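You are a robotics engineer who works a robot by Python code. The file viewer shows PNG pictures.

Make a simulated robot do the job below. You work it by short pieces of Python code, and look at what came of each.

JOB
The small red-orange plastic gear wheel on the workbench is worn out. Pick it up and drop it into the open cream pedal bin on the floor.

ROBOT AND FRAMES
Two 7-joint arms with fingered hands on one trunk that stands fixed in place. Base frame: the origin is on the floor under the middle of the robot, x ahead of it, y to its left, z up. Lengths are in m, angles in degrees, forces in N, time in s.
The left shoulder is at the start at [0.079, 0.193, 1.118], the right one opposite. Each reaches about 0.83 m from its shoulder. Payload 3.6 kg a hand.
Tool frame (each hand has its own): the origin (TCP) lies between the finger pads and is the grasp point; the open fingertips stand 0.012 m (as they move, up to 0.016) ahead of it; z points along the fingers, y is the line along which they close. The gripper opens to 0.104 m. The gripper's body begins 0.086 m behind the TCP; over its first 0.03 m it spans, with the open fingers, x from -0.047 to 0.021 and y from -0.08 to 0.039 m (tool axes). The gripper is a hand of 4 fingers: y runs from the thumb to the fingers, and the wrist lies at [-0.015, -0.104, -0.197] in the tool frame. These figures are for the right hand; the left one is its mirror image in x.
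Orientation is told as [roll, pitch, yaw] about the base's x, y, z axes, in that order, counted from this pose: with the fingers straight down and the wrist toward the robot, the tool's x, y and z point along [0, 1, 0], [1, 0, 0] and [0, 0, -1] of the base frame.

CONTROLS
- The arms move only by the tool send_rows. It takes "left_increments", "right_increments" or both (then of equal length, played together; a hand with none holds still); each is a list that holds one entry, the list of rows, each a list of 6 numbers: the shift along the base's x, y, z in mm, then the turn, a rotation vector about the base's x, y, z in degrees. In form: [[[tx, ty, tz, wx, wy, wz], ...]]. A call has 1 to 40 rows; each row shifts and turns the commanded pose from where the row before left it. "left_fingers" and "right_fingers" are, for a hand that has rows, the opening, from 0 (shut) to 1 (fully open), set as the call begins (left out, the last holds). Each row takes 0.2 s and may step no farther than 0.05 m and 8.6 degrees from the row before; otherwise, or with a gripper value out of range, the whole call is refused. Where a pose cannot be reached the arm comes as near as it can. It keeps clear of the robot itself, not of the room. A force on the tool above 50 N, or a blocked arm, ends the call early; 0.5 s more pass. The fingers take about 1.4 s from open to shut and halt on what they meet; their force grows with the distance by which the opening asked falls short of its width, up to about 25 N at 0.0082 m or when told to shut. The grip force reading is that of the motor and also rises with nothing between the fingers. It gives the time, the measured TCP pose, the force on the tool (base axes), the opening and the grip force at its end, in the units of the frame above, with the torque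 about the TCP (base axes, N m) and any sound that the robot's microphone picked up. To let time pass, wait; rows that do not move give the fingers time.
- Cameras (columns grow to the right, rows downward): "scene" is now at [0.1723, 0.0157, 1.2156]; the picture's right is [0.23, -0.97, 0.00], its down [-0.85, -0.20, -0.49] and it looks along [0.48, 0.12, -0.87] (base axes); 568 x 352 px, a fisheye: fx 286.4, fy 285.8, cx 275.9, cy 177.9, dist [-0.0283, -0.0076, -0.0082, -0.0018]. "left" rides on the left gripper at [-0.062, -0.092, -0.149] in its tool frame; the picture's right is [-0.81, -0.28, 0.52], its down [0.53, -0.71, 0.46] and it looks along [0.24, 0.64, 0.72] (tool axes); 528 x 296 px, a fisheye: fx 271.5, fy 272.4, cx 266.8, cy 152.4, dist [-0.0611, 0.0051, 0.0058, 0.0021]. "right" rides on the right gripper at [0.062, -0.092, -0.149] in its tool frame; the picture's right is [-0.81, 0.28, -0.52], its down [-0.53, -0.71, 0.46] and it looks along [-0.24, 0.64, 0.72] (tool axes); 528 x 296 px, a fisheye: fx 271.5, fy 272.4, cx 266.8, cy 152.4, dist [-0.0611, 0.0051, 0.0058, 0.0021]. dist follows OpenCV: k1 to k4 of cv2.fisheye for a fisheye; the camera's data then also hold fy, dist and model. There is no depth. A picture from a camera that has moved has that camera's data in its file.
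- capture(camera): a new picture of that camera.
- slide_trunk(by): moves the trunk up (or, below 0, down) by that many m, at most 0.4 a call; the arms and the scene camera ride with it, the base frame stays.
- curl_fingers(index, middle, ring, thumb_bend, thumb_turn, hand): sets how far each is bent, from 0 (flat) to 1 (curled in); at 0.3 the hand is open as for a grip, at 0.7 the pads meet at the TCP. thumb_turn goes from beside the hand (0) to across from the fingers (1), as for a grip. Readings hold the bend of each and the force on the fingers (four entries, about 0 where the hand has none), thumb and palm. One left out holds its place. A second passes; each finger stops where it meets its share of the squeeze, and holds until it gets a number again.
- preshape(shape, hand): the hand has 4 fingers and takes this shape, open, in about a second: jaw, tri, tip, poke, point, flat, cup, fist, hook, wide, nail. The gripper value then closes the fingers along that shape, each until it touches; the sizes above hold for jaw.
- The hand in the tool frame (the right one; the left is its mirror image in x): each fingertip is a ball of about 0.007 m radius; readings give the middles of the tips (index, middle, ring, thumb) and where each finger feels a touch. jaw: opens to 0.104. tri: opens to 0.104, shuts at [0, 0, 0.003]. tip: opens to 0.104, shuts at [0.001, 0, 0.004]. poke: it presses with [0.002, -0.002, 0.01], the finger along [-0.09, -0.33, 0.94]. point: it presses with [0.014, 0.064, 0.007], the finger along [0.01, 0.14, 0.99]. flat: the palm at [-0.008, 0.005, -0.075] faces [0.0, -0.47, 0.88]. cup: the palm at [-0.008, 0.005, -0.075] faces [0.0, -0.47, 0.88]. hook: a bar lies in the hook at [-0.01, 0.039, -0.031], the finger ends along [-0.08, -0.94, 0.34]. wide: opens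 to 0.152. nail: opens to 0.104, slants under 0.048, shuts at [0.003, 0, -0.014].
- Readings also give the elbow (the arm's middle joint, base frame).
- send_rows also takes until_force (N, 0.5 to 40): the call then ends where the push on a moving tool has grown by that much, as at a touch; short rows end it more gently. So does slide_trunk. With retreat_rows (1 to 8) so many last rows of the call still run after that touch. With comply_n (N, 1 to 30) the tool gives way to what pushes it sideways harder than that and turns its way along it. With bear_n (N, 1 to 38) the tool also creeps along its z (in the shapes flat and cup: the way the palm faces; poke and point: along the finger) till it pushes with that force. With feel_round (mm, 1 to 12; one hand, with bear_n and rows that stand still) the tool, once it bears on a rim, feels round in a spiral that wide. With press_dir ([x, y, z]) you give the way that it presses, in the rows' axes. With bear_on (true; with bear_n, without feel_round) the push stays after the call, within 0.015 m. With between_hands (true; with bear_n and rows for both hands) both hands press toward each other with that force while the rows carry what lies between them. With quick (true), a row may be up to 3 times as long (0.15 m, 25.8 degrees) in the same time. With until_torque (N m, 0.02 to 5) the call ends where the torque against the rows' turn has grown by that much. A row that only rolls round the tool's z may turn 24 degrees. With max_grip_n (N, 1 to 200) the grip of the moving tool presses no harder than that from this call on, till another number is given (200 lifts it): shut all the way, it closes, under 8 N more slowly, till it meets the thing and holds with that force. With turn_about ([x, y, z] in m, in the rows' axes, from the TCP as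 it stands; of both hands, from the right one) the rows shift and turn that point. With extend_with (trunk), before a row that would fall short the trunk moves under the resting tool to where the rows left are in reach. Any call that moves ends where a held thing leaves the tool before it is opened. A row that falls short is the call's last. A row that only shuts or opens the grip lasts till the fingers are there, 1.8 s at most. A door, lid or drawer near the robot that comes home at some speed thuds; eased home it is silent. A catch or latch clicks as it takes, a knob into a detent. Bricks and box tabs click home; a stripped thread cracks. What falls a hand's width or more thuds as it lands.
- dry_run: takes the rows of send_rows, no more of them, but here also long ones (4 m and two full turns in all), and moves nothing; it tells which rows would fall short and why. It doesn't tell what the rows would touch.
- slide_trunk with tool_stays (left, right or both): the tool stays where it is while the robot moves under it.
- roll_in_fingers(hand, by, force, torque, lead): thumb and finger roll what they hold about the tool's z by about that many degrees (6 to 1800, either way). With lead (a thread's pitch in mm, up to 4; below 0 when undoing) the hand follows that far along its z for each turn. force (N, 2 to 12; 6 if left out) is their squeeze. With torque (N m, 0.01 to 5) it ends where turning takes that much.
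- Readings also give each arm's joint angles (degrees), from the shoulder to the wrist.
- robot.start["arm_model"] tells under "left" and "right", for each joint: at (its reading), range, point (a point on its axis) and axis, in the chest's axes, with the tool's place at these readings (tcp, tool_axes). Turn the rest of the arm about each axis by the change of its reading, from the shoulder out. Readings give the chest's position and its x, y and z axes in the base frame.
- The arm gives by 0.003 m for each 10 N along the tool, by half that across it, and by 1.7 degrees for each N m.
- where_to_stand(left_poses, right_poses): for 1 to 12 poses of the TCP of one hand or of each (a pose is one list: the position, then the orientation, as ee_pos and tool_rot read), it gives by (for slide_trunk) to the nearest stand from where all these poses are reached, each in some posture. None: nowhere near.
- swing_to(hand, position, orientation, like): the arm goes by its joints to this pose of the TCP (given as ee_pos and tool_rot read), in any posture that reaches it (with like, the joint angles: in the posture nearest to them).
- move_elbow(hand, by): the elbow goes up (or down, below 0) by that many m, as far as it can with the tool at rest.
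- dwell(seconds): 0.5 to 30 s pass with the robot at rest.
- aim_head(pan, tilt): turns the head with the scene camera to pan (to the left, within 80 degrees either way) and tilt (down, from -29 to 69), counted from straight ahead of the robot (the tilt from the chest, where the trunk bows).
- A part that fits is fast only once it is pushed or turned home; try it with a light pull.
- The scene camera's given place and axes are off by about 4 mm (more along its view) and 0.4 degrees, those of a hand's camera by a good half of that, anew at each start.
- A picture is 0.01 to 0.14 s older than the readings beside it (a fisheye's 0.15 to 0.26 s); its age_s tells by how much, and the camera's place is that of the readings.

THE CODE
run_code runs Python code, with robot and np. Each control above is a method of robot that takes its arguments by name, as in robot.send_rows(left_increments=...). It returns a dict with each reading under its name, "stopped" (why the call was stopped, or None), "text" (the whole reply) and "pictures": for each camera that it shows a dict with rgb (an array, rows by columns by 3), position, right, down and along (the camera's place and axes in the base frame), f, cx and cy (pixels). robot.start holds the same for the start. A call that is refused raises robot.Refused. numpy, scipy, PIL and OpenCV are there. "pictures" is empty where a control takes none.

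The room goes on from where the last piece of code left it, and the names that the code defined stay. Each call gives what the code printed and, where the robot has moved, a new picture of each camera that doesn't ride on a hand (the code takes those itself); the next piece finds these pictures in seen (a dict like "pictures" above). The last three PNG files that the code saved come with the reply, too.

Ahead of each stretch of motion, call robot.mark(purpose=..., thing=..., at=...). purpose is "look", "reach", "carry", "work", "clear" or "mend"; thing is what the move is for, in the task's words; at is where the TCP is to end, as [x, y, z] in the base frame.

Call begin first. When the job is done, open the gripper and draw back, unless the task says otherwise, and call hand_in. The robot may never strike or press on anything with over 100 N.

Request:
begin()

```text
The code runs in /workdir/runs/start0.
t: 0.0
left_ee_pos: [0.4388, 0.3707, 1.1509]
left_tool_rot: [-0.1, -0.2, 0.1]
left_wrist_force: [0.8, 0.2, 0.2]
left_wrist_torque: [0.0, 0.04, -0.02]
left_finger_gap: 0.1038
left_grip_force: 0.2
left_shape: jaw
left_bend: [0.3, 0.3, 0.3, 0.3, 0.97]
left_finger forces: [0.0, 0.0, 0.0, 0.0, 0.1, 0.0]
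left_fingertips: [[-0.006, 0.0577, 0.0032], [0.011, 0.0591, 0.0044], [0.0282, 0.0601, -0.0009], [0.0002, -0.0596, 0.0017]]
left_joint angles: [104.2, 67.8, -16.6, 109.5, 78.8, -115.2, 27.0]
left_elbow: [0.2096, 0.4797, 1.1066]
right_ee_pos: [0.4426, -0.1363, 1.0912]
right_tool_rot: [0.0, 0.0, 0.1]
right_wrist_force: [-0.6, 0.0, -1.3]
right_wrist_torque: [0.02, 0.05, -0.01]
right_finger_gap: 0.1037
right_grip_force: 0.1
right_shape: jaw
right_bend: [0.3, 0.3, 0.3, 0.3, 0.97]
right_finger forces: [0.1, 0.0, 0.0, 0.0, 0.0, 0.0]
right_fingertips: [[0.0063, 0.0579, 0.0029], [-0.0114, 0.0589, 0.004], [-0.0279, 0.0592, -0.0002], [-0.0003, -0.059, 0.0009]]
right_joint angles: [130.5, 48.9, -61.8, 128.6, -100.7, 105.9, -106.3]
right_elbow: [0.2991, -0.4133, 1.1659]
trunk travel left (down, up): [-0.35, 0.186]
chest position: [0.0617, -0.0004, 1.1282]
chest axes: [[0.8515, 0.0003, -0.5243], [-0.0004, 1.0, 0.0], [0.5243, 0.0002, 0.8515]]
head pan, tilt: [13.6, 60.5]
at 0 s; pictures: scene
```

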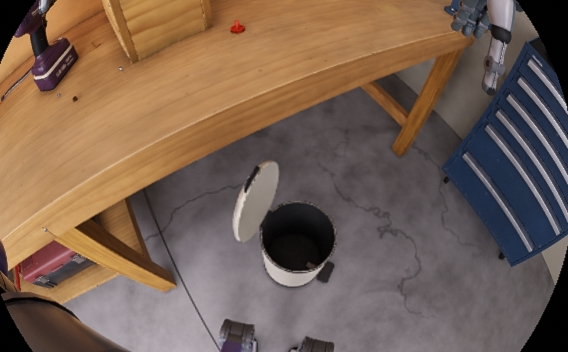

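```python
import cv2, json
from PIL import Image
print(robot.start.keys())
def save(p,name,scale=2):
    im=Image.fromarray(p['rgb'])
    im=im.resize((im.width*scale,im.height*scale),Image.LANCZOS); im.save(name)
P={}
for c in ['scene','left','right']:
    r=robot.capture(camera=c)
    p=r['pictures'][c]; P[c]=p
    print(c,{k:v for k,v in p.items() if k!='rgb'})
    save(p,c+'0.png',3 if c=='scene' else 2)
print(robot.start['arm_model'])
```

```text
dict_keys(['stopped', 'text', 't', 'left_ee_pos', 'left_tool_rot', 'left_wrist_force', 'left_wrist_torque', 'left_finger_gap', 'left_grip_force', 'left_shape', 'left_bend', 'left_finger forces', 'left_fingertips', 'left_joint angles', 'left_elbow', 'right_ee_pos', 'right_tool_rot', 'right_wrist_force', 'right_wrist_torque', 'right_finger_gap', 'right_grip_force', 'right_shape', 'right_bend', 'right_finger forces', 'right_fingertips', 'right_joint angles', 'right_elbow', 'trunk travel left (down, up)', 'chest position', 'chest axes', 'head pan, tilt', 'pictures', 'arm_model'])
scene {'position': array([0.1723, 0.0157, 1.2156]), 'right': array([ 0.235, -0.972,  0.   ]), 'down': array([-0.8459, -0.2045, -0.4925]), 'along': array([ 0.4787,  0.1157, -0.8703]), 'f': 286.4, 'cx': 275.9, 'cy': 177.9, 'fy': 285.8, 'dist': array([-0.0283, -0.0076, -0.0082, -0.0018]), 'model': 'fisheye', 'age_s': 0.188}
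left {'position': array([0.3458, 0.3068, 1.3002]), 'right': array([-0.2739, -0.8108, -0.5172]), 'down': array([-0.7134,  0.5319, -0.4563]), 'along': array([ 0.645 ,  0.244 , -0.7242]), 'f': 271.5, 'cx': 266.8, 'cy': 152.4, 'fy': 272.4, 'dist': array([-0.0611,  0.0051,  0.0058,  0.0021]), 'model': 'fisheye', 'age_s': 0.17}
right {'position': array([ 0.3515, -0.0749,  1.2412]), 'right': array([ 0.2743, -0.811 ,  0.5168]), 'down': array([-0.7136, -0.5319, -0.4558]), 'along': array([ 0.6445, -0.2437, -0.7246]), 'f': 271.5, 'cx': 266.8, 'cy': 152.4, 'fy': 272.4, 'dist': array([-0.0611,  0.0051,  0.0058,  0.0021]), 'model': 'fisheye', 'age_s': 0.193}
{'left': {'at': [104.23, 67.78, -16.64, 109.45, 78.78, -115.17, 26.99], 'range': [[-66.0, 170.0], [-23.0, 147.0], [-147.0, 147.0], [2.0, 144.0], [-164.0, 164.0], [-115.0, 115.0], [-172.0, 172.0]], 'point': [[0.02, 0.1246, 0.0], [0.02, 0.1926, 0.0], [0.0543, 0.2793, 0.0087], [0.135, 0.4783, 0.058], [0.1359, 0.4649, 0.1537], [0.116, 0.3845, 0.3312], [0.1672, 0.3845, 0.3111]], 'axis': [[0.0, -1.0, 0.0], [-0.2458, 0.0, 0.9693], [-0.3665, -0.9258, -0.0929], [0.9302, -0.3623, -0.0596], [0.1018, 0.4104, -0.9062], [-0.1651, -0.8913, -0.4222], [-0.9312, -0.0003, 0.3646]], 'slides': [False, False, False, False, False, False, False], 'tcp': [0.3083, 0.3695, 0.218], 'tool_axes': [[-0.0004, 1.0, -0.0004], [0.8516, 0.0006, 0.5242], [0.5242, -0.0001, -0.8516]]}, 'right': {'at': [130.46, 48.93, -61.82, 128.61, -100.67, 105.86, -106.29], 'range': [[-66.0, 170.0], [-23.0, 147.0], [-147.0, 147.0], [2.0, 144.0], [-164.0, 164.0], [-115.0, 115.0], [-172.0, 172.0]], 'point': [[0.02, -0.1246, 0.0], [0.02, -0.1926, 0.0], [0.0668, -0.2632, 0.0399], [0.1818, -0.4109, 0.1561], [0.1824, -0.3325, 0.2126], [0.1518, -0.1518, 0.2814], [0.203, -0.1517, 0.2614]], 'axis':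 [[0.0, -1.0, 0.0], [0.649, 0.0, -0.7608], [0.4999, -0.7539, 0.4264], [-0.8429, -0.3102, 0.4396], [-0.1563, 0.923, 0.3516], [-0.3499, 0.2812, -0.8936], [0.9312, 0.0004, -0.3645]], 'slides': [False, False, False, False, False, False, False], 'tcp': [0.3441, -0.1366, 0.1683], 'tool_axes': [[-0.0001, 1.0, 0.0008], [0.8515, -0.0003, 0.5244], [0.5244, 0.0008, -0.8515]]}}
at 0 s; pictures: scene0.png, left0.png, right0.png
```

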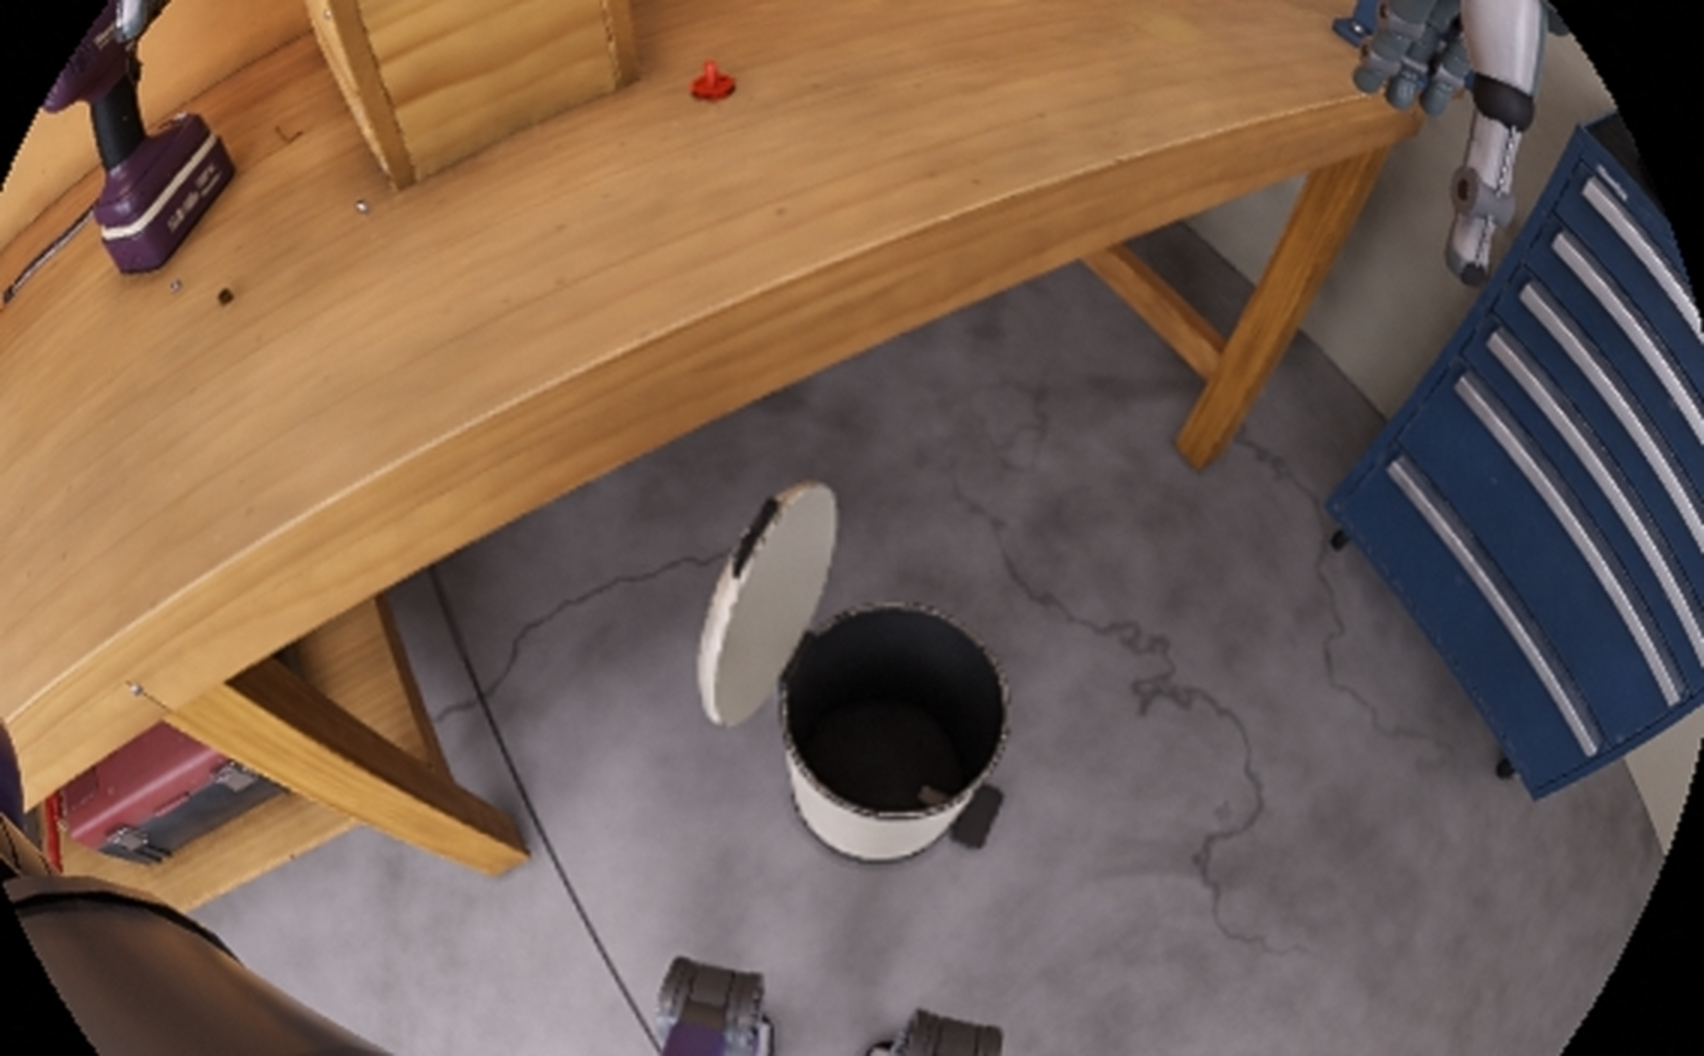

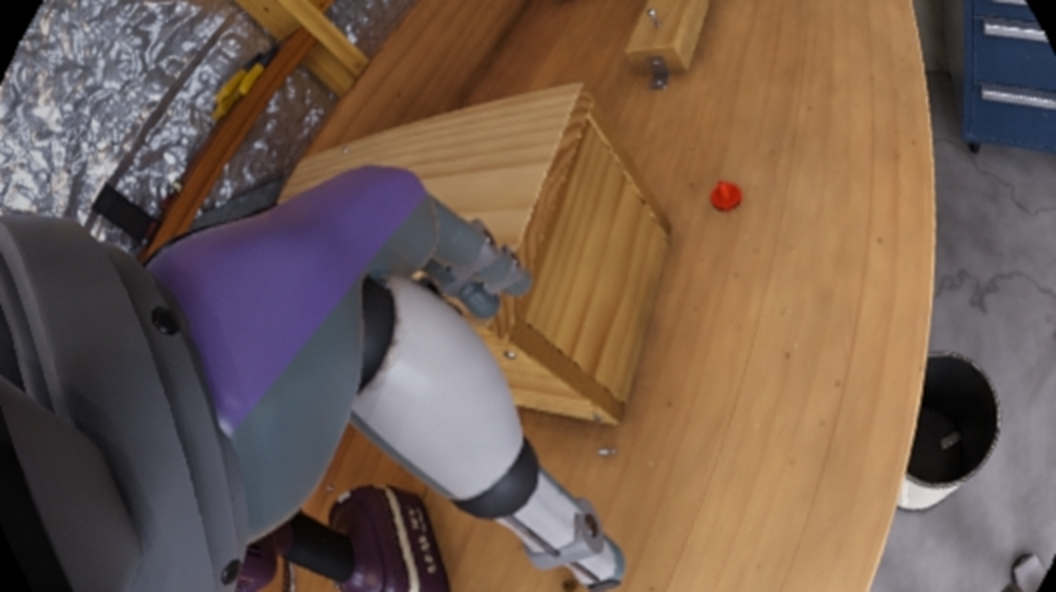

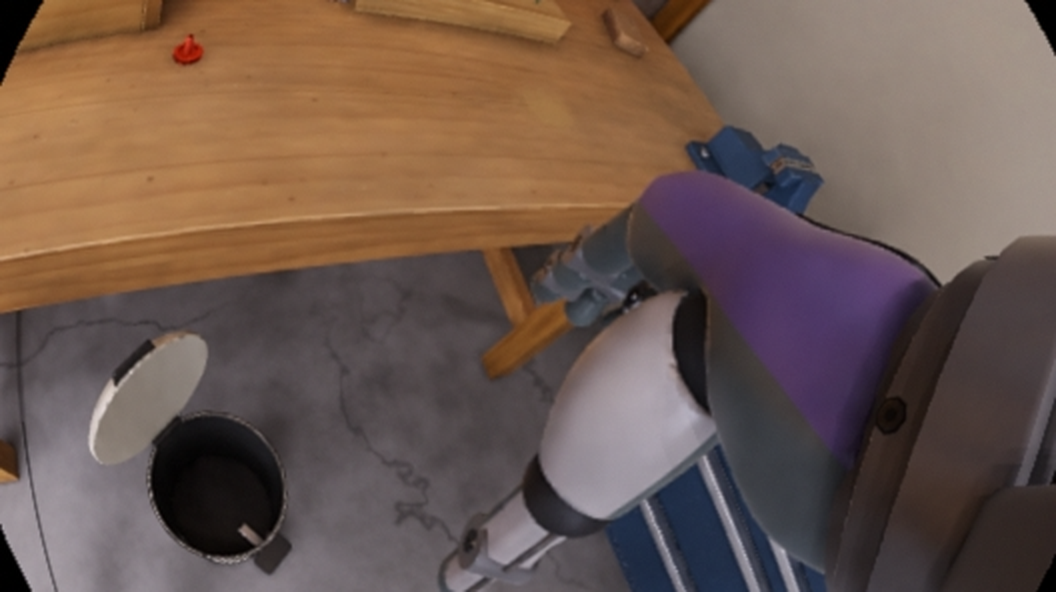

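```python
def ray(p,u,v):
    K=np.array([[p['f'],0,p['cx']],[0,p['fy'],p['cy']],[0,0,1.]])
    x=(u-p['cx'])/p['f']; y=(v-p['cy'])/p['fy']
    td=np.hypot(x,y); k=p['dist']; t=td
    for _ in range(30):
        t=td/(1+k[0]*t**2+k[1]*t**4+k[2]*t**6+k[3]*t**8)
    s=np.sin(t)/max(td,1e-9)
    d=x*s*p['right']+y*s*p['down']+np.cos(t)*p['along']
    return d/np.linalg.norm(d)
def proj(p,X):
    d=np.asarray(X,float)-p['position']
    x,y,z=d@p['right'],d@p['down'],d@p['along']
    r=np.hypot(x,y); t=np.arctan2(r,z); k=p['dist']
    td=t*(1+k[0]*t**2+k[1]*t**4+k[2]*t**6+k[3]*t**8)
    return np.array([p['cx']+p['f']*td*x/r,p['cy']+p['fy']*td*y/r])
def tri(obs):
    A=np.zeros((3,3));b=np.zeros(3)
    for p,u,v in obs:
        d=ray(p,u,v);M=np.eye(3)-np.outer(d,d);A+=M;b+=M@p['position']
    X=np.linalg.solve(A,b)
    return X,[ (proj(p,X)-[u,v]).round(2) for p,u,v in obs]
def onz(p,u,v,z):
    d=ray(p,u,v);return p['position']+d*(z-p['position'][2])/d[2]
def crop(p,u,v,h=16,s=16):
    u=int(round(u));v=int(round(v))
    a=np.pad(p['rgb'],((h,h),(h,h),(0,0)))[v:v+2*h,u:u+2*h]
    print('origin',u-h,v-h)
    return Image.fromarray(a).resize((2*h*s,2*h*s),Image.BICUBIC)
ims=[crop(P['scene'],237,27),crop(P['left'],363,98),crop(P['right'],94,25)]
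W=Image.new('RGB',(512*3,512))
for i,m in enumerate(ims):W.paste(m,(512*i,0))
W.save('gear.png')
obs=[]
for c,(u,v) in {'scene':(237,27),'left':(363,98),'right':(94,25)}.items():
    a=P[c]['rgb'].astype(float)
    s=a[v-14:v+14,u-14:u+14]
    m=(s[...,1]/(s[...,0]+1)<0.42)
    yy,xx=np.nonzero(m)
    print(c,xx.mean()+u-14,yy.mean()+v-14,xx.min()+u-14,xx.max()+u-14,yy.min()+v-14,yy.max()+v-14)
    obs.append((P[c],xx.mean()+u-14,yy.mean()+v-14))
print(tri(obs))
```

```text
origin 221 11
origin 347 82
origin 78 9
scene 237.08928571428572 27.75892857142857 231 244 21 32
left 362.6046511627907 97.78488372093022 355 370 91 104
right 93.67132867132867 25.545454545454547 87 101 17 31
(array([0.67568376, 0.22258651, 0.9077202 ]), [array([-0.72, -0.65]), array([0.45, 0.68]), array([0.74, 0.3 ])])
at 0 s; pictures: gear.png
```

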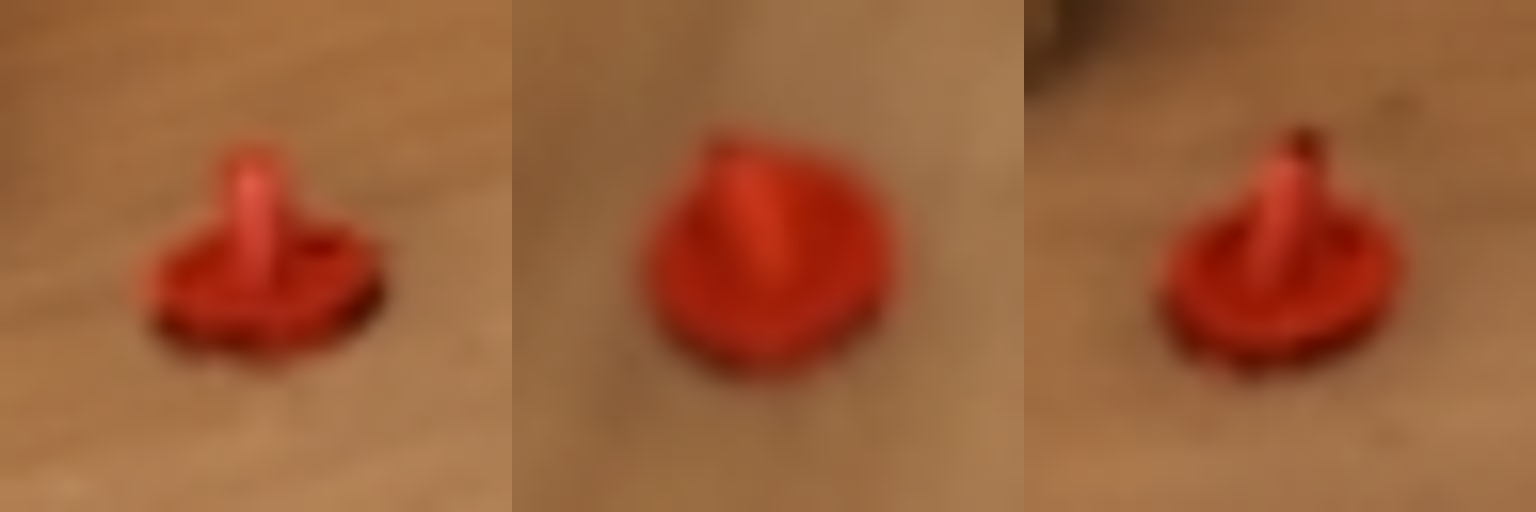

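```python
S,L,R=P['scene'],P['left'],P['right']
print('disc',tri([(S,236.9,27.9),(L,362.6,97.4),(R,93.6,25.4)]))
print('top',tri([(S,236.25,20.8),(L,360.4,91.5),(R,94.75,17.75)]))
print('box corner R', tri([(S,637/3-.33,80/3-.33),(L,669/2-.25,234/2-.25),(R,160/2-.25,24/2-.25)]))
print('box corner L', tri([(S,404/3-.33,188/3-.33),(L,618/2-.25,424/2-.25)]))
print('screw', tri([(S,362/3-.33,206/3-.33),(L,605/2-.25,452/2-.25)]))
print('nut', tri([(S,226/3-.33,296/3-.33),(L,570/2-.25,586/2-.25)]))
print('knot', tri([(S,781/3-.33,211/3-.33),(L,879/2-.25,240/2-.25),(R,150/2-.25,179/2-.25)]))
z=0.9
for uv in [(0,725),(400,462),(800,272),(1100,166),(1380,95)]:
    print('edge S',onz(S,uv[0]/3,uv[1]/3,z))
for uv in [(0,259),(300,219),(600,206)]:
    print('edge R',onz(R,uv[0]/2,uv[1]/2,z))
for uv in [(915,10),(934,200),(915,430),(870,590)]:
    print('edge L',onz(L,uv[0]/2,uv[1]/2,z))
ims=[crop(S,285,228,64,6),crop(R,96,228,64,6)]
W=Image.new('RGB',(768*2,768))
for i,m in enumerate(ims):W.paste(m,(768*i,0))
W.save('bin.png')
crop(L,470,215,48,8).save('binL.png')
```

```text
disc (array([0.67544431, 0.2225639 , 0.90813157]), [array([-0.58, -0.89]), array([0.48, 1.  ]), array([0.76, 0.34])])
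top (array([0.67481986, 0.22223504, 0.92679806]), [array([-0.61, -0.92]), array([0.39, 0.81]), array([0.64, 0.54])])
box corner R (array([0.68792354, 0.28776116, 0.90045294]), [array([-0.98, -0.54]), array([-0.63, -1.81]), array([-0.75,  2.22])])
box corner L (array([0.54409542, 0.40941209, 0.89705356]), [array([-0.97,  0.87]), array([ 0.19, -1.55])])
screw (array([0.52248904, 0.42933326, 0.90120687]), [array([ 0.09, -0.08]), array([0.  , 0.19])])
nut (array([0.42821541, 0.49648776, 0.90334437]), [array([-0.25,  0.19]), array([ 0.11, -0.35])])
knot (array([0.54649424, 0.13544584, 0.90241135]), [array([-0.66, -0.55]), array([0.59, 1.  ]), array([ 1.04, -0.22])])
edge S [0.09989531 0.51086041 0.9       ]
edge S [0.33591794 0.27180731 0.9       ]
edge S [0.49834009 0.10968017 0.9       ]
edge S [ 0.65430298 -0.04949128  0.9       ]
edge S [ 0.94167762 -0.3436711   0.9       ]
edge R [0.41479331 0.19314954 0.9       ]
edge R [0.59647896 0.01299593 0.9       ]
edge R [ 0.83173555 -0.22091509  0.9       ]
edge L [ 0.76248369 -0.15850539  0.9       ]
edge L [0.54705455 0.06151931 0.9       ]
edge L [0.40087464 0.20586047 0.9       ]
edge L [0.31719147 0.28917695 0.9       ]
origin 221 164
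origin 32 164
origin 422 167
at 0 s; pictures: bin.png, binL.png
```

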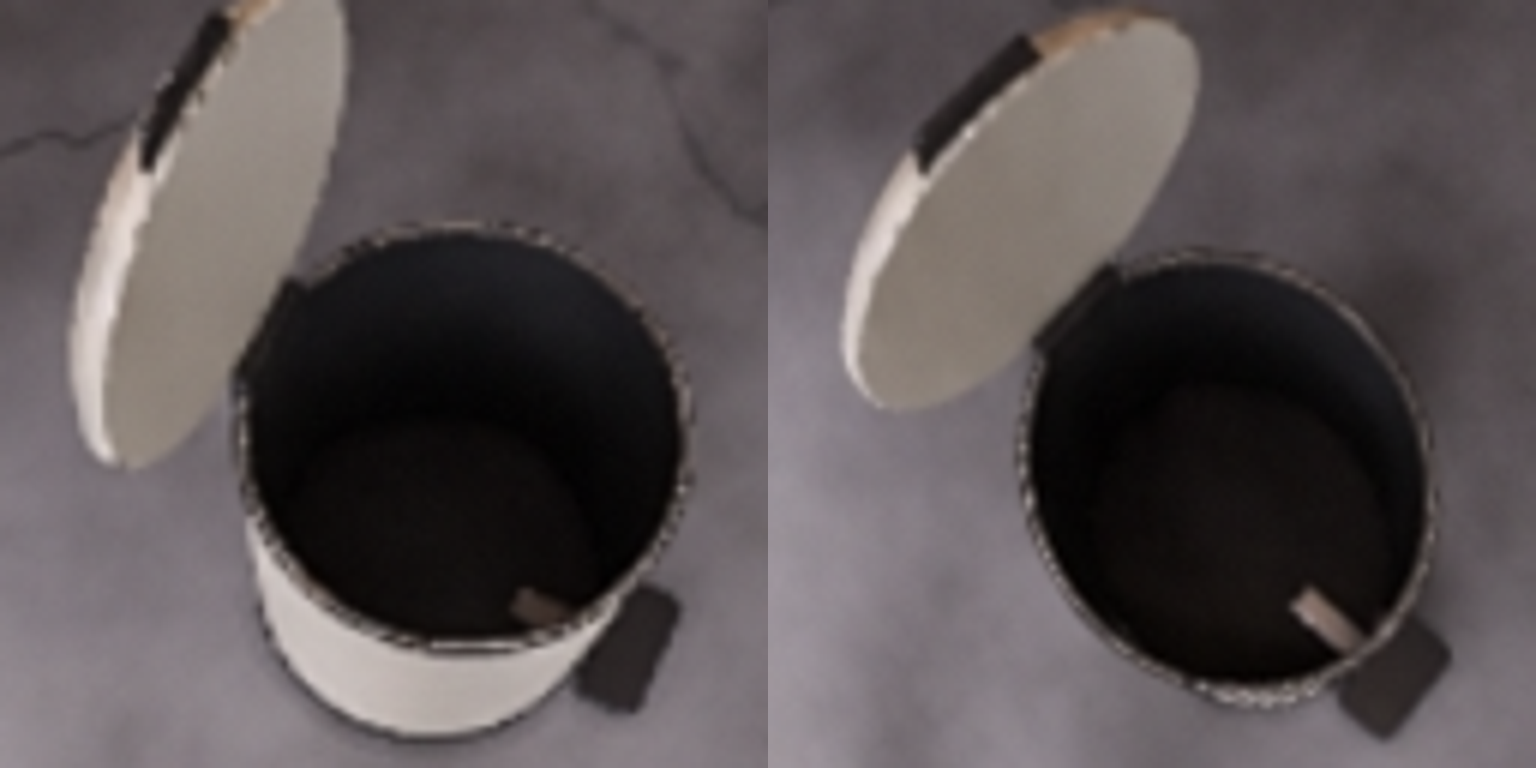

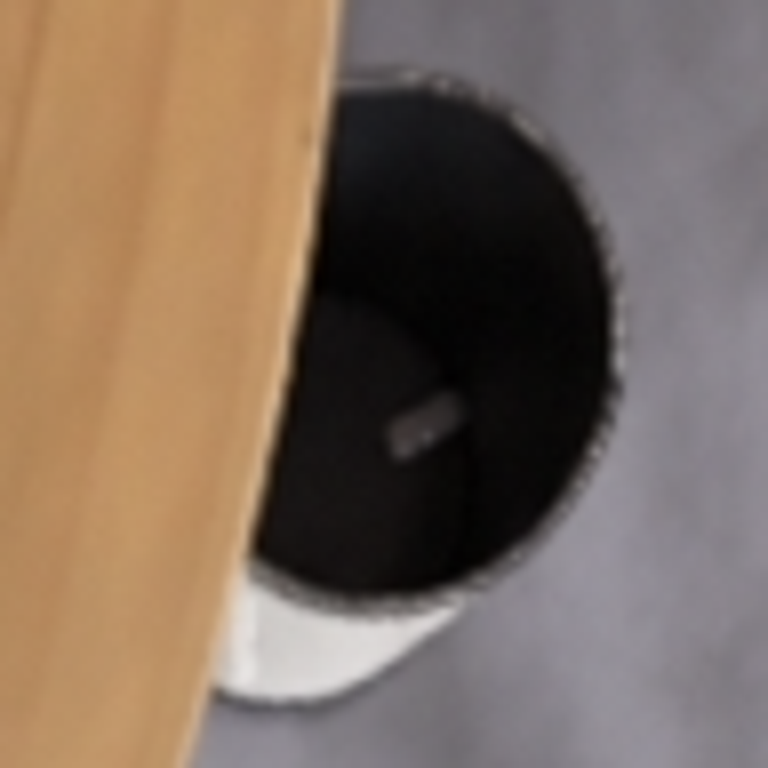

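```python
from scipy.optimize import least_squares
rs=[(S,221+x/6-.5,164+y/6-.5) for x,y in [(460,228),(560,252),(640,315),(688,410),(670,520),(590,615),(470,647),(350,615),(270,540),(240,440),(360,248)]]
rr=[(R,32+(x-768)/6-.5,164+y/6-.5) for x,y in [(1200,255),(1310,285),(1395,375),(1433,490),(1410,600),(1340,675),(1250,692),(1140,655),(1060,570),(1025,460)]]
rl=[(L,422+x/8-.5,167+y/8-.5) for x,y in [(380,75),(520,125),(600,230),(620,340),(590,470),(500,565),(380,605),(270,570)]]
def res(q):
    return [np.linalg.norm(onz(p,u,v,q[2])[:2]-q[:2])-q[3] for p,u,v in rs+rr+rl]
f=least_squares(res,[0.35,0,0.3,0.1]);print(f.x,np.round(f.fun,4))
print('lid tab',tri([(S,221+150/6-.5,164+165/6-.5),(R,32+(922-768)/6-.5,164+168/6-.5)]),tri([(S,221+222/6-.5,164+18/6-.5),(R,32+(1030-768)/6-.5,164+42/6-.5)]))
print('hinge',tri([(S,221+298/6-.5,164+283/6-.5),(R,32+(1112-768)/6-.5,164+268/6-.5)]),tri([(S,221+245/6-.5,164+378/6-.5),(R,32+(1040-768)/6-.5,164+350/6-.5)]))
# box top: corner above (0.688,0.288)
for zz in [1.0,1.05,1.08,1.1,1.12,1.15]:
    print(zz,proj(L,[0.688,0.284,zz])*2,proj(L,[0.548,0.409,zz])*2)
for uv in [(583,84),(497,340),(300,162)]:
    for zz in [1.08,1.1]:
        print(uv,onz(L,uv[0]/2,uv[1]/2,zz))
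print(onz(L,669/2,234/2,.9),onz(S,637/3,80/3,.9),onz(R,80,12,.9))
print('board',onz(L,690/2,70/2,.9),onz(L,635/2,72/2,.9),onz(R,355/2,12/2,.9),onz(R,555/2,42/2,.9), onz(L,660/2,80/2,.9))
```

```text
[0.46211744 0.01168872 0.35225289 0.11817962] [-0.0007 -0.0025 -0.0028  0.0005 -0.0012  0.0005 -0.0001  0.0005  0.0022
  0.0024  0.0016  0.0013  0.0001 -0.0025 -0.0002  0.0014  0.0039  0.0017
 -0.0002 -0.0007  0.001   0.0047 -0.0005 -0.0007 -0.001  -0.0002 -0.0032
 -0.0024 -0.003 ]
lid tab (array([0.45453194, 0.15868181, 0.60797273]), [array([-0.03, -0.03]), array([-0.  ,  0.03])]) (array([0.52597553, 0.14866884, 0.61132847]), [array([-0.15, -0.14]), array([0.07, 0.19])])
hinge (array([0.51596807, 0.11850077, 0.37089782]), [array([-0.26, -0.23]), array([0.14, 0.3 ])]) (array([0.45240554, 0.12911674, 0.38160214]), [array([0.16, 0.14]), array([-0.13, -0.2 ])])
1.0 [629.98335729 160.66427767] [558.21448312 373.14223939]
1.05 [603.87797246 119.82120103] [519.36565959 344.00795633]
1.08 [586.00011255  92.87884167] [491.7038938  323.07113601]
1.1 [573.09326186  73.92246884] [471.18701146 307.4380436 ]
1.12 [559.37188522  54.20913351] [448.87882563 290.3382087 ]
1.15 [537.24799521  23.34530392] [411.88674759 261.74454453]
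(583, 84) [0.70089287 0.28122203 1.08      ]
(583, 84) [0.66864102 0.28354519 1.1       ]
(497, 340) [0.53489718 0.40891162 1.08      ]
(497, 340) [0.51772214 0.39963718 1.1       ]
(300, 162) [0.97838724 0.61347125 1.08      ]
(300, 162) [0.92093154 0.58561737 1.1       ]
[0.6826994 0.2886453 0.9      ] [0.68492079 0.28329377 0.9       ] [0.6946268  0.29243977 0.9       ]
board [0.88380826 0.14238607 0.9       ] [0.94524049 0.19563448 0.9       ] [0.88628323 0.14920401 0.9       ] [ 1.12186116 -0.07158792  0.9       ] [0.89948573 0.18050139 0.9       ]
at 0 s; pictures: none, as the robot has not moved
```

```python
from scipy.spatial.transform import Rotation as Rot
from scipy.interpolate import CubicSpline
R0=np.array([[0,1,0],[1,0,0],[0,0,-1.]]).T
def ori(rpy): return Rot.from_euler('xyz',rpy,degrees=True)
def step(a,b):
    return list((np.array(b[:3])-a[:3])*1000)+list((ori(b[3:])*ori(a[3:]).inv()).as_rotvec(degrees=True))
def rows_of(poses):
    return [[float(x) for x in step(np.array(a),np.array(b))] for a,b in zip(poses[:-1],poses[1:])]
def path(way,n,ramp=0.25):
    way=np.array(way,float)
    d=np.r_[0,np.cumsum(np.linalg.norm(np.diff(way[:,:3],axis=0),axis=1)+1e-6)]
    cs=CubicSpline(d,way,bc_type='natural')
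    t=(np.arange(n)+.5)/n
    v=np.minimum(1,np.minimum(t,1-t)/ramp); v=np.sin(v*np.pi/2)
    s=np.r_[0,np.cumsum(v)];s=s/s[-1]*d[-1]
    return cs(s)
cur=np.r_[robot.start['right_ee_pos'],robot.start['right_tool_rot']]
for yaw in [10,25]:
  for zrel in [0.46,0.42]:
    way=[cur,[0.675,0.2225,0.99,0,0,yaw],[0.675,0.2225,0.922,0,0,yaw],[0.675,0.2225,0.98,0,0,yaw],[0.43,-0.05,0.98,0,0,yaw],[0.41,-0.06,0.75,0,0,yaw],[0.45,0.0,zrel,0,0,yaw]]
    r=robot.dry_run(right_increments=[rows_of(way)])
    print(yaw,zrel,r['text'])
print(robot.where_to_stand(right_poses=[[0.675,0.2225,0.922,0,0,20],[0.45,0,0.45,0,0,20]])['text'])
```

```text
10 0.46 right hand would fall short: row 1, 2, 3, 6 (row 1: the arm would meet the robot's body; short by 0.043 m and 1.0 degrees; another posture of the arm reaches the last pose; with extend_with the robot looks for a place from which the rows are in reach)
right fingertips at the last pose, as now bent (base frame): [[0.507, 0.016, 0.457], [0.511, -0.001, 0.456], [0.514, -0.018, 0.46], [0.393, -0.01, 0.458]]
10 0.42 right hand would fall short: row 1, 2, 3, 6 (row 1: the arm would meet the robot's body; short by 0.043 m and 1.0 degrees; another posture of the arm reaches the last pose; with extend_with the robot looks for a place from which the rows are in reach)
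right fingertips at the last pose, as now bent (base frame): [[0.507, 0.016, 0.417], [0.511, -0.001, 0.416], [0.514, -0.018, 0.42], [0.393, -0.01, 0.418]]
25 0.46 right hand would fall short: row 1, 2, 3, 6 (row 1: the arm would meet the robot's body; short by 0.034 m and 2.0 degrees; another posture of the arm reaches the last pose; with extend_with the robot looks for a place from which the rows are in reach)
right fingertips at the last pose, as now bent (base frame): [[0.501, 0.03, 0.457], [0.509, 0.015, 0.456], [0.516, -0.001, 0.46], [0.397, -0.025, 0.458]]
25 0.42 right hand would fall short: row 1, 2, 3, 6 (row 1: the arm would meet the robot's body; short by 0.034 m and 2.0 degrees; another posture of the arm reaches the last pose; with extend_with the robot looks for a place from which the rows are in reach)
right fingertips at the last pose, as now bent (base frame): [[0.501, 0.03, 0.417], [0.509, 0.015, 0.416], [0.516, -0.001, 0.42], [0.397, -0.025, 0.418]]
by: None
at 0 s; pictures: scene
```

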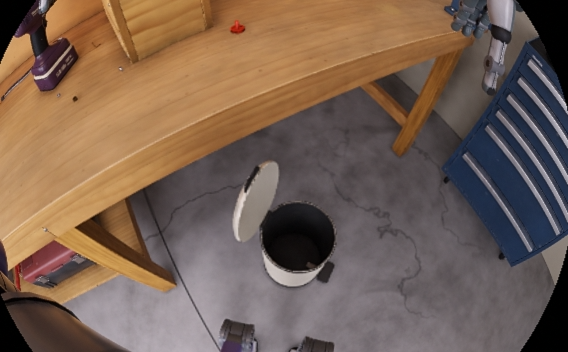

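```python
curL=np.r_[robot.start['left_ee_pos'],robot.start['left_tool_rot']]
def dr(hand,way):
    r=robot.dry_run(**{hand+'_increments':[rows_of(way)]})
    return r['text'].split('\n')[0]
for rpy in [(0,0,45),(0,0,60),(0,0,90),(0,-15,20),(0,-15,40),(0,-25,30),(15,0,30)]:
    way=[cur,[0.665,0.21,0.99,*rpy],[0.675,0.2225,0.922,*rpy]]
    print('R',rpy,dr('right',way))
for rpy in [(0,0,0),(0,0,-20),(0,0,-40),(0,0,-60),(0,0,20)]:
    way=[curL,[0.56,0.22,1.1,*rpy],[0.665,0.21,0.99,*rpy],[0.675,0.2225,0.922,*rpy]]
    print('L',rpy,dr('left',way))
for rpy in [(0,0,0),(0,0,30),(0,-20,30),(0,-30,30),(0,-30,0)]:
    way=[cur,[0.42,-0.08,0.95,*rpy],[0.41,-0.06,0.75,*rpy],[0.44,-0.01,0.6,*rpy],[0.45,0,0.55,*rpy],[0.45,0,0.5,*rpy],[0.45,0,0.45,*rpy],[0.45,0,0.4,*rpy]]
    print('Rbin',rpy,dr('right',way))
```

```text
R (0, 0, 45) right hand would fall short: row 1, 2 (row 1: joint 7 at its end (1 is at the shoulder); short by 0.027 m and 3.0 degrees; no clear posture reaches the last pose from here; it does with the tool turned by [21.0, -21.0, 0.0] degrees about the base axes; with extend_with the robot looks for a place from which the rows are in reach)
R (0, 0, 60) right hand would fall short: row 1, 2 (row 1: joint 7 at its end (1 is at the shoulder); short by 0.073 m and 11.0 degrees; no clear posture reaches the last pose from here; it does with the tool turned by [8.0, -29.0, 0.0] degrees about the base axes; with extend_with the robot looks for a place from which the rows are in reach)
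R (0, 0, 90) right hand would fall short: row 1, 2 (row 1: joint 7 at its end (1 is at the shoulder); short by 0.158 m and 34.0 degrees; no clear posture reaches the last pose from here; with extend_with the robot looks for a place from which the rows are in reach)
R (0, -15, 20) every row is in reach
R (0, -15, 40) every row is in reach
R (0, -25, 30) every row is in reach
R (15, 0, 30) right hand would fall short: row 1, 2 (row 1: the arm is stretched; short by 0.006 m and 0.0 degrees; no clear posture reaches the last pose from here; it does with the tool turned by [14.0, -25.0, -8.0] degrees about the base axes; with extend_with the robot looks for a place from which the rows are in reach)
L (0, 0, 0) every row is in reach
L (0, 0, -20) every row is in reach
L (0, 0, -40) every row is in reach
L (0, 0, -60) every row is in reach
L (0, 0, 20) every row is in reach
Rbin (0, 0, 0) right hand would fall short: row 7 (row 7: the arm is stretched; short by 0.008 m and 0.0 degrees; the last pose is in reach with the trunk moved by -0.1 m; with extend_with the robot looks for a place from which the rows are in reach)
Rbin (0, 0, 30) right hand would fall short: row 3, 4, 5, 6, 7 (row 3: joint 5 at its end (1 is at the shoulder); short by 0.079 m and 0.0 degrees; the last pose is in reach with the trunk moved by -0.1 m; with extend_with the robot looks for a place from which the rows are in reach)
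Rbin (0, -20, 30) right hand would fall short: row 1, 2, 3, 4, 5, 6, 7 (row 1: joint 4 at its end (1 is at the shoulder); short by 0.078 m and 18.0 degrees; the last pose is in reach with the trunk moved by -0.1 m; with extend_with the robot looks for a place from which the rows are in reach)
Rbin (0, -30, 30) right hand would fall short: row 1, 2, 3, 4, 5, 6, 7 (row 1: joint 4 at its end (1 is at the shoulder); short by 0.095 m and 26.0 degrees; the last pose is in reach with the trunk moved by -0.1 m; with extend_with the robot looks for a place from which the rows are in reach)
Rbin (0, -30, 0) right hand would fall short: row 1, 2, 3, 4, 5, 6, 7 (row 1: joint 4 at its end (1 is at the shoulder); short by 0.095 m and 19.0 degrees; the last pose is in reach with the trunk moved by -0.1 m; with extend_with the robot looks for a place from which the rows are in reach)
at 0 s; pictures: scene
```

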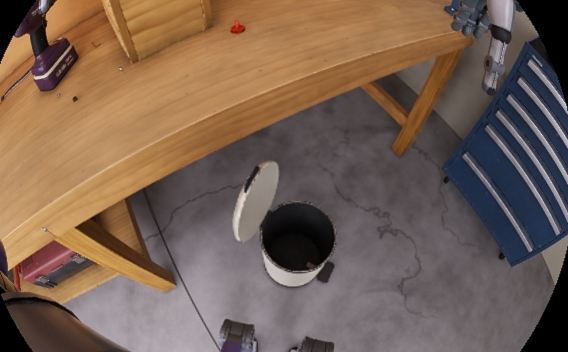

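```python
for yaw in [0,10,20,30]:
  for roll,pitch in [(0,-5),(0,-10),(10,0),(10,-5),(15,0),(15,-5),(8,-8),(20,0)]:
    rpy=(roll,pitch,yaw)
    way=[cur,[0.665,0.21,0.99,*rpy],[0.675,0.2225,0.92,*rpy]]
    print('R',rpy,dr('right',way)[:140])
```

```text
R (0, -5, 0) right hand would fall short: row 1, 2 (row 1: the arm is stretched; short by 0.024 m and 0.0 degrees; no clear posture reaches the last pose
R (0, -10, 0) right hand would fall short: row 1, 2 (row 1: joint 2 at its end (1 is at the shoulder); short by 0.012 m and 0.0 degrees; no clear posture 
R (10, 0, 0) right hand would fall short: row 1, 2 (row 1: the arm would meet the robot's body; short by 0.009 m and 0.0 degrees; no clear posture reache
R (10, -5, 0) right hand would fall short: row 2 (row 2: the arm would meet the robot's body; short by 0.024 m and 0.0 degrees; the last pose is in reach 
R (15, 0, 0) right hand would fall short: row 2 (row 2: the arm would meet the robot's body; short by 0.024 m and 0.0 degrees; the last pose is in reach 
R (15, -5, 0) every row is in reach
R (8, -8, 0) right hand would fall short: row 2 (row 2: the arm would meet the robot's body; short by 0.018 m and 0.0 degrees; no clear posture reaches t
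R (20, 0, 0) every row is in reach
R (0, -5, 10) right hand would fall short: row 1, 2 (row 1: the arm is stretched; short by 0.01 m and 0.0 degrees; no clear posture reaches the last pose 
R (0, -10, 10) right hand would fall short: row 2 (row 2: the arm would meet the robot's body; short by 0.024 m and 0.0 degrees; the last pose is in reach 
R (10, 0, 10) right hand would fall short: row 2 (row 2: the arm would meet the robot's body; short by 0.069 m and 0.0 degrees; no clear posture reaches t
R (10, -5, 10) every row is in reach
R (15, 0, 10) right hand would fall short: row 2 (row 2: the arm would meet the robot's body; short by 0.016 m and 0.0 degrees; no clear posture reaches t
R (15, -5, 10) every row is in reach
R (8, -8, 10) every row is in reach
R (20, 0, 10) every row is in reach
R (0, -5, 20) right hand would fall short: row 2 (row 2: the arm would meet the robot's body; short by 0.058 m and 0.0 degrees; no clear posture reaches t
R (0, -10, 20) every row is in reach
R (10, 0, 20) right hand would fall short: row 1, 2 (row 1: the arm would meet the robot's body; short by 0.003 m and 0.0 degrees; no clear posture reache
R (10, -5, 20) every row is in reach
R (15, 0, 20) right hand would fall short: row 2 (row 2: the arm would meet the robot's body; short by 0.04 m and 0.0 degrees; the last pose is in reach w
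R (15, -5, 20) every row is in reach
R (8, -8, 20) every row is in reach
R (20, 0, 20) right hand would fall short: row 2 (row 2: the arm would meet the robot's body; short by 0.018 m and 0.0 degrees; the last pose is in reach 
R (0, -5, 30) right hand would fall short: row 2 (row 2: the arm would meet the robot's body; short by 0.024 m and 0.0 degrees; the last pose is in reach 
R (0, -10, 30) every row is in reach
R (10, 0, 30) right hand would fall short: row 1, 2 (row 1: the arm is stretched; short by 0.009 m and 1.0 degrees; no clear posture reaches the last pose
R (10, -5, 30) every row is in reach
R (15, 0, 30) right hand would fall short: row 1, 2 (row 1: the arm is stretched; short by 0.006 m and 0.0 degrees; no clear posture reaches the last pose
R (15, -5, 30) every row is in reach
R (8, -8, 30) every row is in reach
R (20, 0, 30) right hand would fall short: row 1, 2 (row 1: joint 7 at its end (1 is at the shoulder); short by 0.006 m and 0.0 degrees; no clear posture
at 0 s; pictures: scene
```

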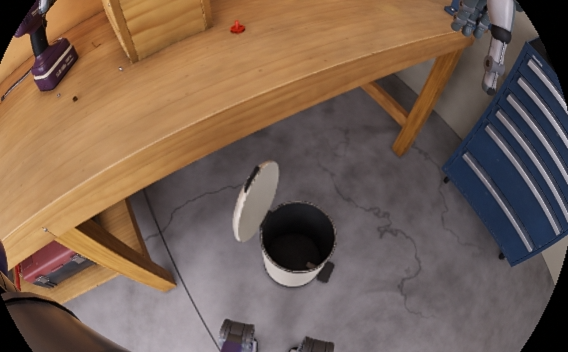

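```python
G=np.array([0.6752,0.2224,0.922]); rpy=(12,-8,15)
Rt=ori(rpy).as_matrix()@R0
pre=G-0.06*Rt[:,2]
p1=path([cur,[0.585,0.085,1.06,8,-6,10],[*pre,*rpy]],15)
print(np.abs(np.array(rows_of(p1))).max(0), np.linalg.norm(np.array(rows_of(p1))[:,:3],axis=1).max())
print(dr('right',list(p1)+[[*G,*rpy],[*(G-[0,0,0.008]),*rpy]]))
for fy in [(0,0,0),(0,0,-10),(0,-5,-5),(5,-5,0)]:
    way=[cur,[*pre,*rpy],[*G,*rpy],[0.665,0.205,0.985,*rpy],[0.55,0.07,1.0,6,-4,7],[0.44,-0.06,0.95,*fy],[0.41,-0.08,0.78,*fy],[0.43,-0.04,0.6,*fy],[0.455,0,0.47,*fy],[0.455,0,0.44,*fy],[0.455,0,0.42,*fy],[0.455,0,0.40,*fy]]
    print(fy,dr('right',way))
```

```text
[19.15324847 30.2188479  17.44435641  1.16183524  0.82058719  1.41392931] 35.80076467198625
every row is in reach
(0, 0, 0) right hand would fall short: row 11 (row 11: the arm is stretched; short by 0.011 m and 0.0 degrees; the last pose is in reach with the trunk moved by -0.1 m; with extend_with the robot looks for a place from which the rows are in reach)
(0, 0, -10) right hand would fall short: row 11 (row 11: joint 5 at its end (1 is at the shoulder); short by 0.018 m and 0.0 degrees; the last pose is in reach with the trunk moved by -0.1 m; with extend_with the robot looks for a place from which the rows are in reach)
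(0, -5, -5) right hand would fall short: row 11 (row 11: joint 3, 5 at its end (1 is at the shoulder); short by 0.016 m and 0.0 degrees; the last pose is in reach with the trunk moved by -0.1 m; with extend_with the robot looks for a place from which the rows are in reach)
(5, -5, 0) right hand would fall short: row 7, 8, 9, 10, 11 (row 7: joint 3, 5 at its end (1 is at the shoulder); short by 0.13 m and 1.0 degrees; the last pose is in reach with the trunk moved by -0.1 m; with extend_with the robot looks for a place from which the rows are in reach)
at 0 s; pictures: scene
```

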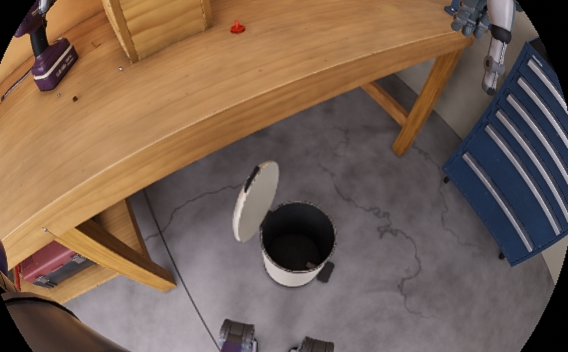

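```python
robot.mark(purpose="reach",thing="small red-orange plastic gear wheel",at=[float(x) for x in G])
r=robot.preshape(shape="tip",hand="right")
print(r['right_fingertips'],r['right_bend'])
r=robot.send_rows(right_increments=[rows_of(p1)],right_fingers=0.36)
print(r['text'])
P1={}
for c in ['right','left','scene']:
    P1[c]=robot.capture(camera=c)['pictures'][c]; save(P1[c],c+'1.png',3)
```

```text
[[0.0, 0.0573, 0.0026], [-0.0092, -0.003, -0.0427], [-0.0257, -0.0061, -0.0495], [-0.0003, -0.059, 0.0009]] [0.31, 0.9, 0.92, 0.3, 0.97]
t: 4.3
left_ee_pos: [0.4388, 0.3706, 1.151]
left_tool_rot: [-0.1, -0.2, 0.0]
left_wrist_force: [0.5, 0.2, -0.5]
left_wrist_torque: [0.0, 0.06, 0.0]
left_finger_gap: 0.1038
left_grip_force: 0.1
left_shape: jaw
left_bend: [0.3, 0.3, 0.3, 0.3, 0.97]
left_finger forces: [0.1, 0.0, 0.0, 0.1, 0.0, 0.0]
left_fingertips: [[-0.006, 0.0577, 0.0032], [0.011, 0.0591, 0.0044], [0.0282, 0.0601, -0.0009], [0.0002, -0.0596, 0.0017]]
left_joint angles: [103.7, 67.9, -16.4, 109.6, 78.8, -115.0, 27.0]
left_elbow: [0.2076, 0.4803, 1.1071]
right_ee_pos: [0.6699, 0.2065, 0.981]
right_tool_rot: [11.9, -7.8, 15.1]
right_wrist_force: [-0.6, 0.5, -0.3]
right_wrist_torque: [0.02, -0.02, 0.0]
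right_finger_gap: 0.0373
right_grip_force: 0.1
right_shape: tip
right_bend: [0.55, 0.93, 0.95, 0.56, 1.0]
right_finger forces: [0.0, 0.1, 0.0, 0.0, 0.1, 0.0]
right_fingertips: [[0.0001, 0.0257, 0.0048], [-0.0092, -0.004, -0.0468], [-0.0247, -0.0067, -0.0551], [0.0005, -0.0271, 0.0022]]
right_joint angles: [123.1, -10.8, -84.0, 46.3, -117.7, 55.4, -128.0]
right_elbow: [0.3782, -0.1061, 1.1293]
right joints allow a turn about the tool's z of: [20.0, -20.0]
trunk travel left (down, up): [-0.35, 0.186]
chest position: [0.0617, -0.0015, 1.1303]
chest axes: [[0.8523, 0.0, -0.5231], [0.0, 1.0, 0.0001], [0.5231, 0.0, 0.8523]]
head pan, tilt: [13.6, 60.5]
at 4 s; pictures: scene, right1.png, left1.png, scene1.png
```

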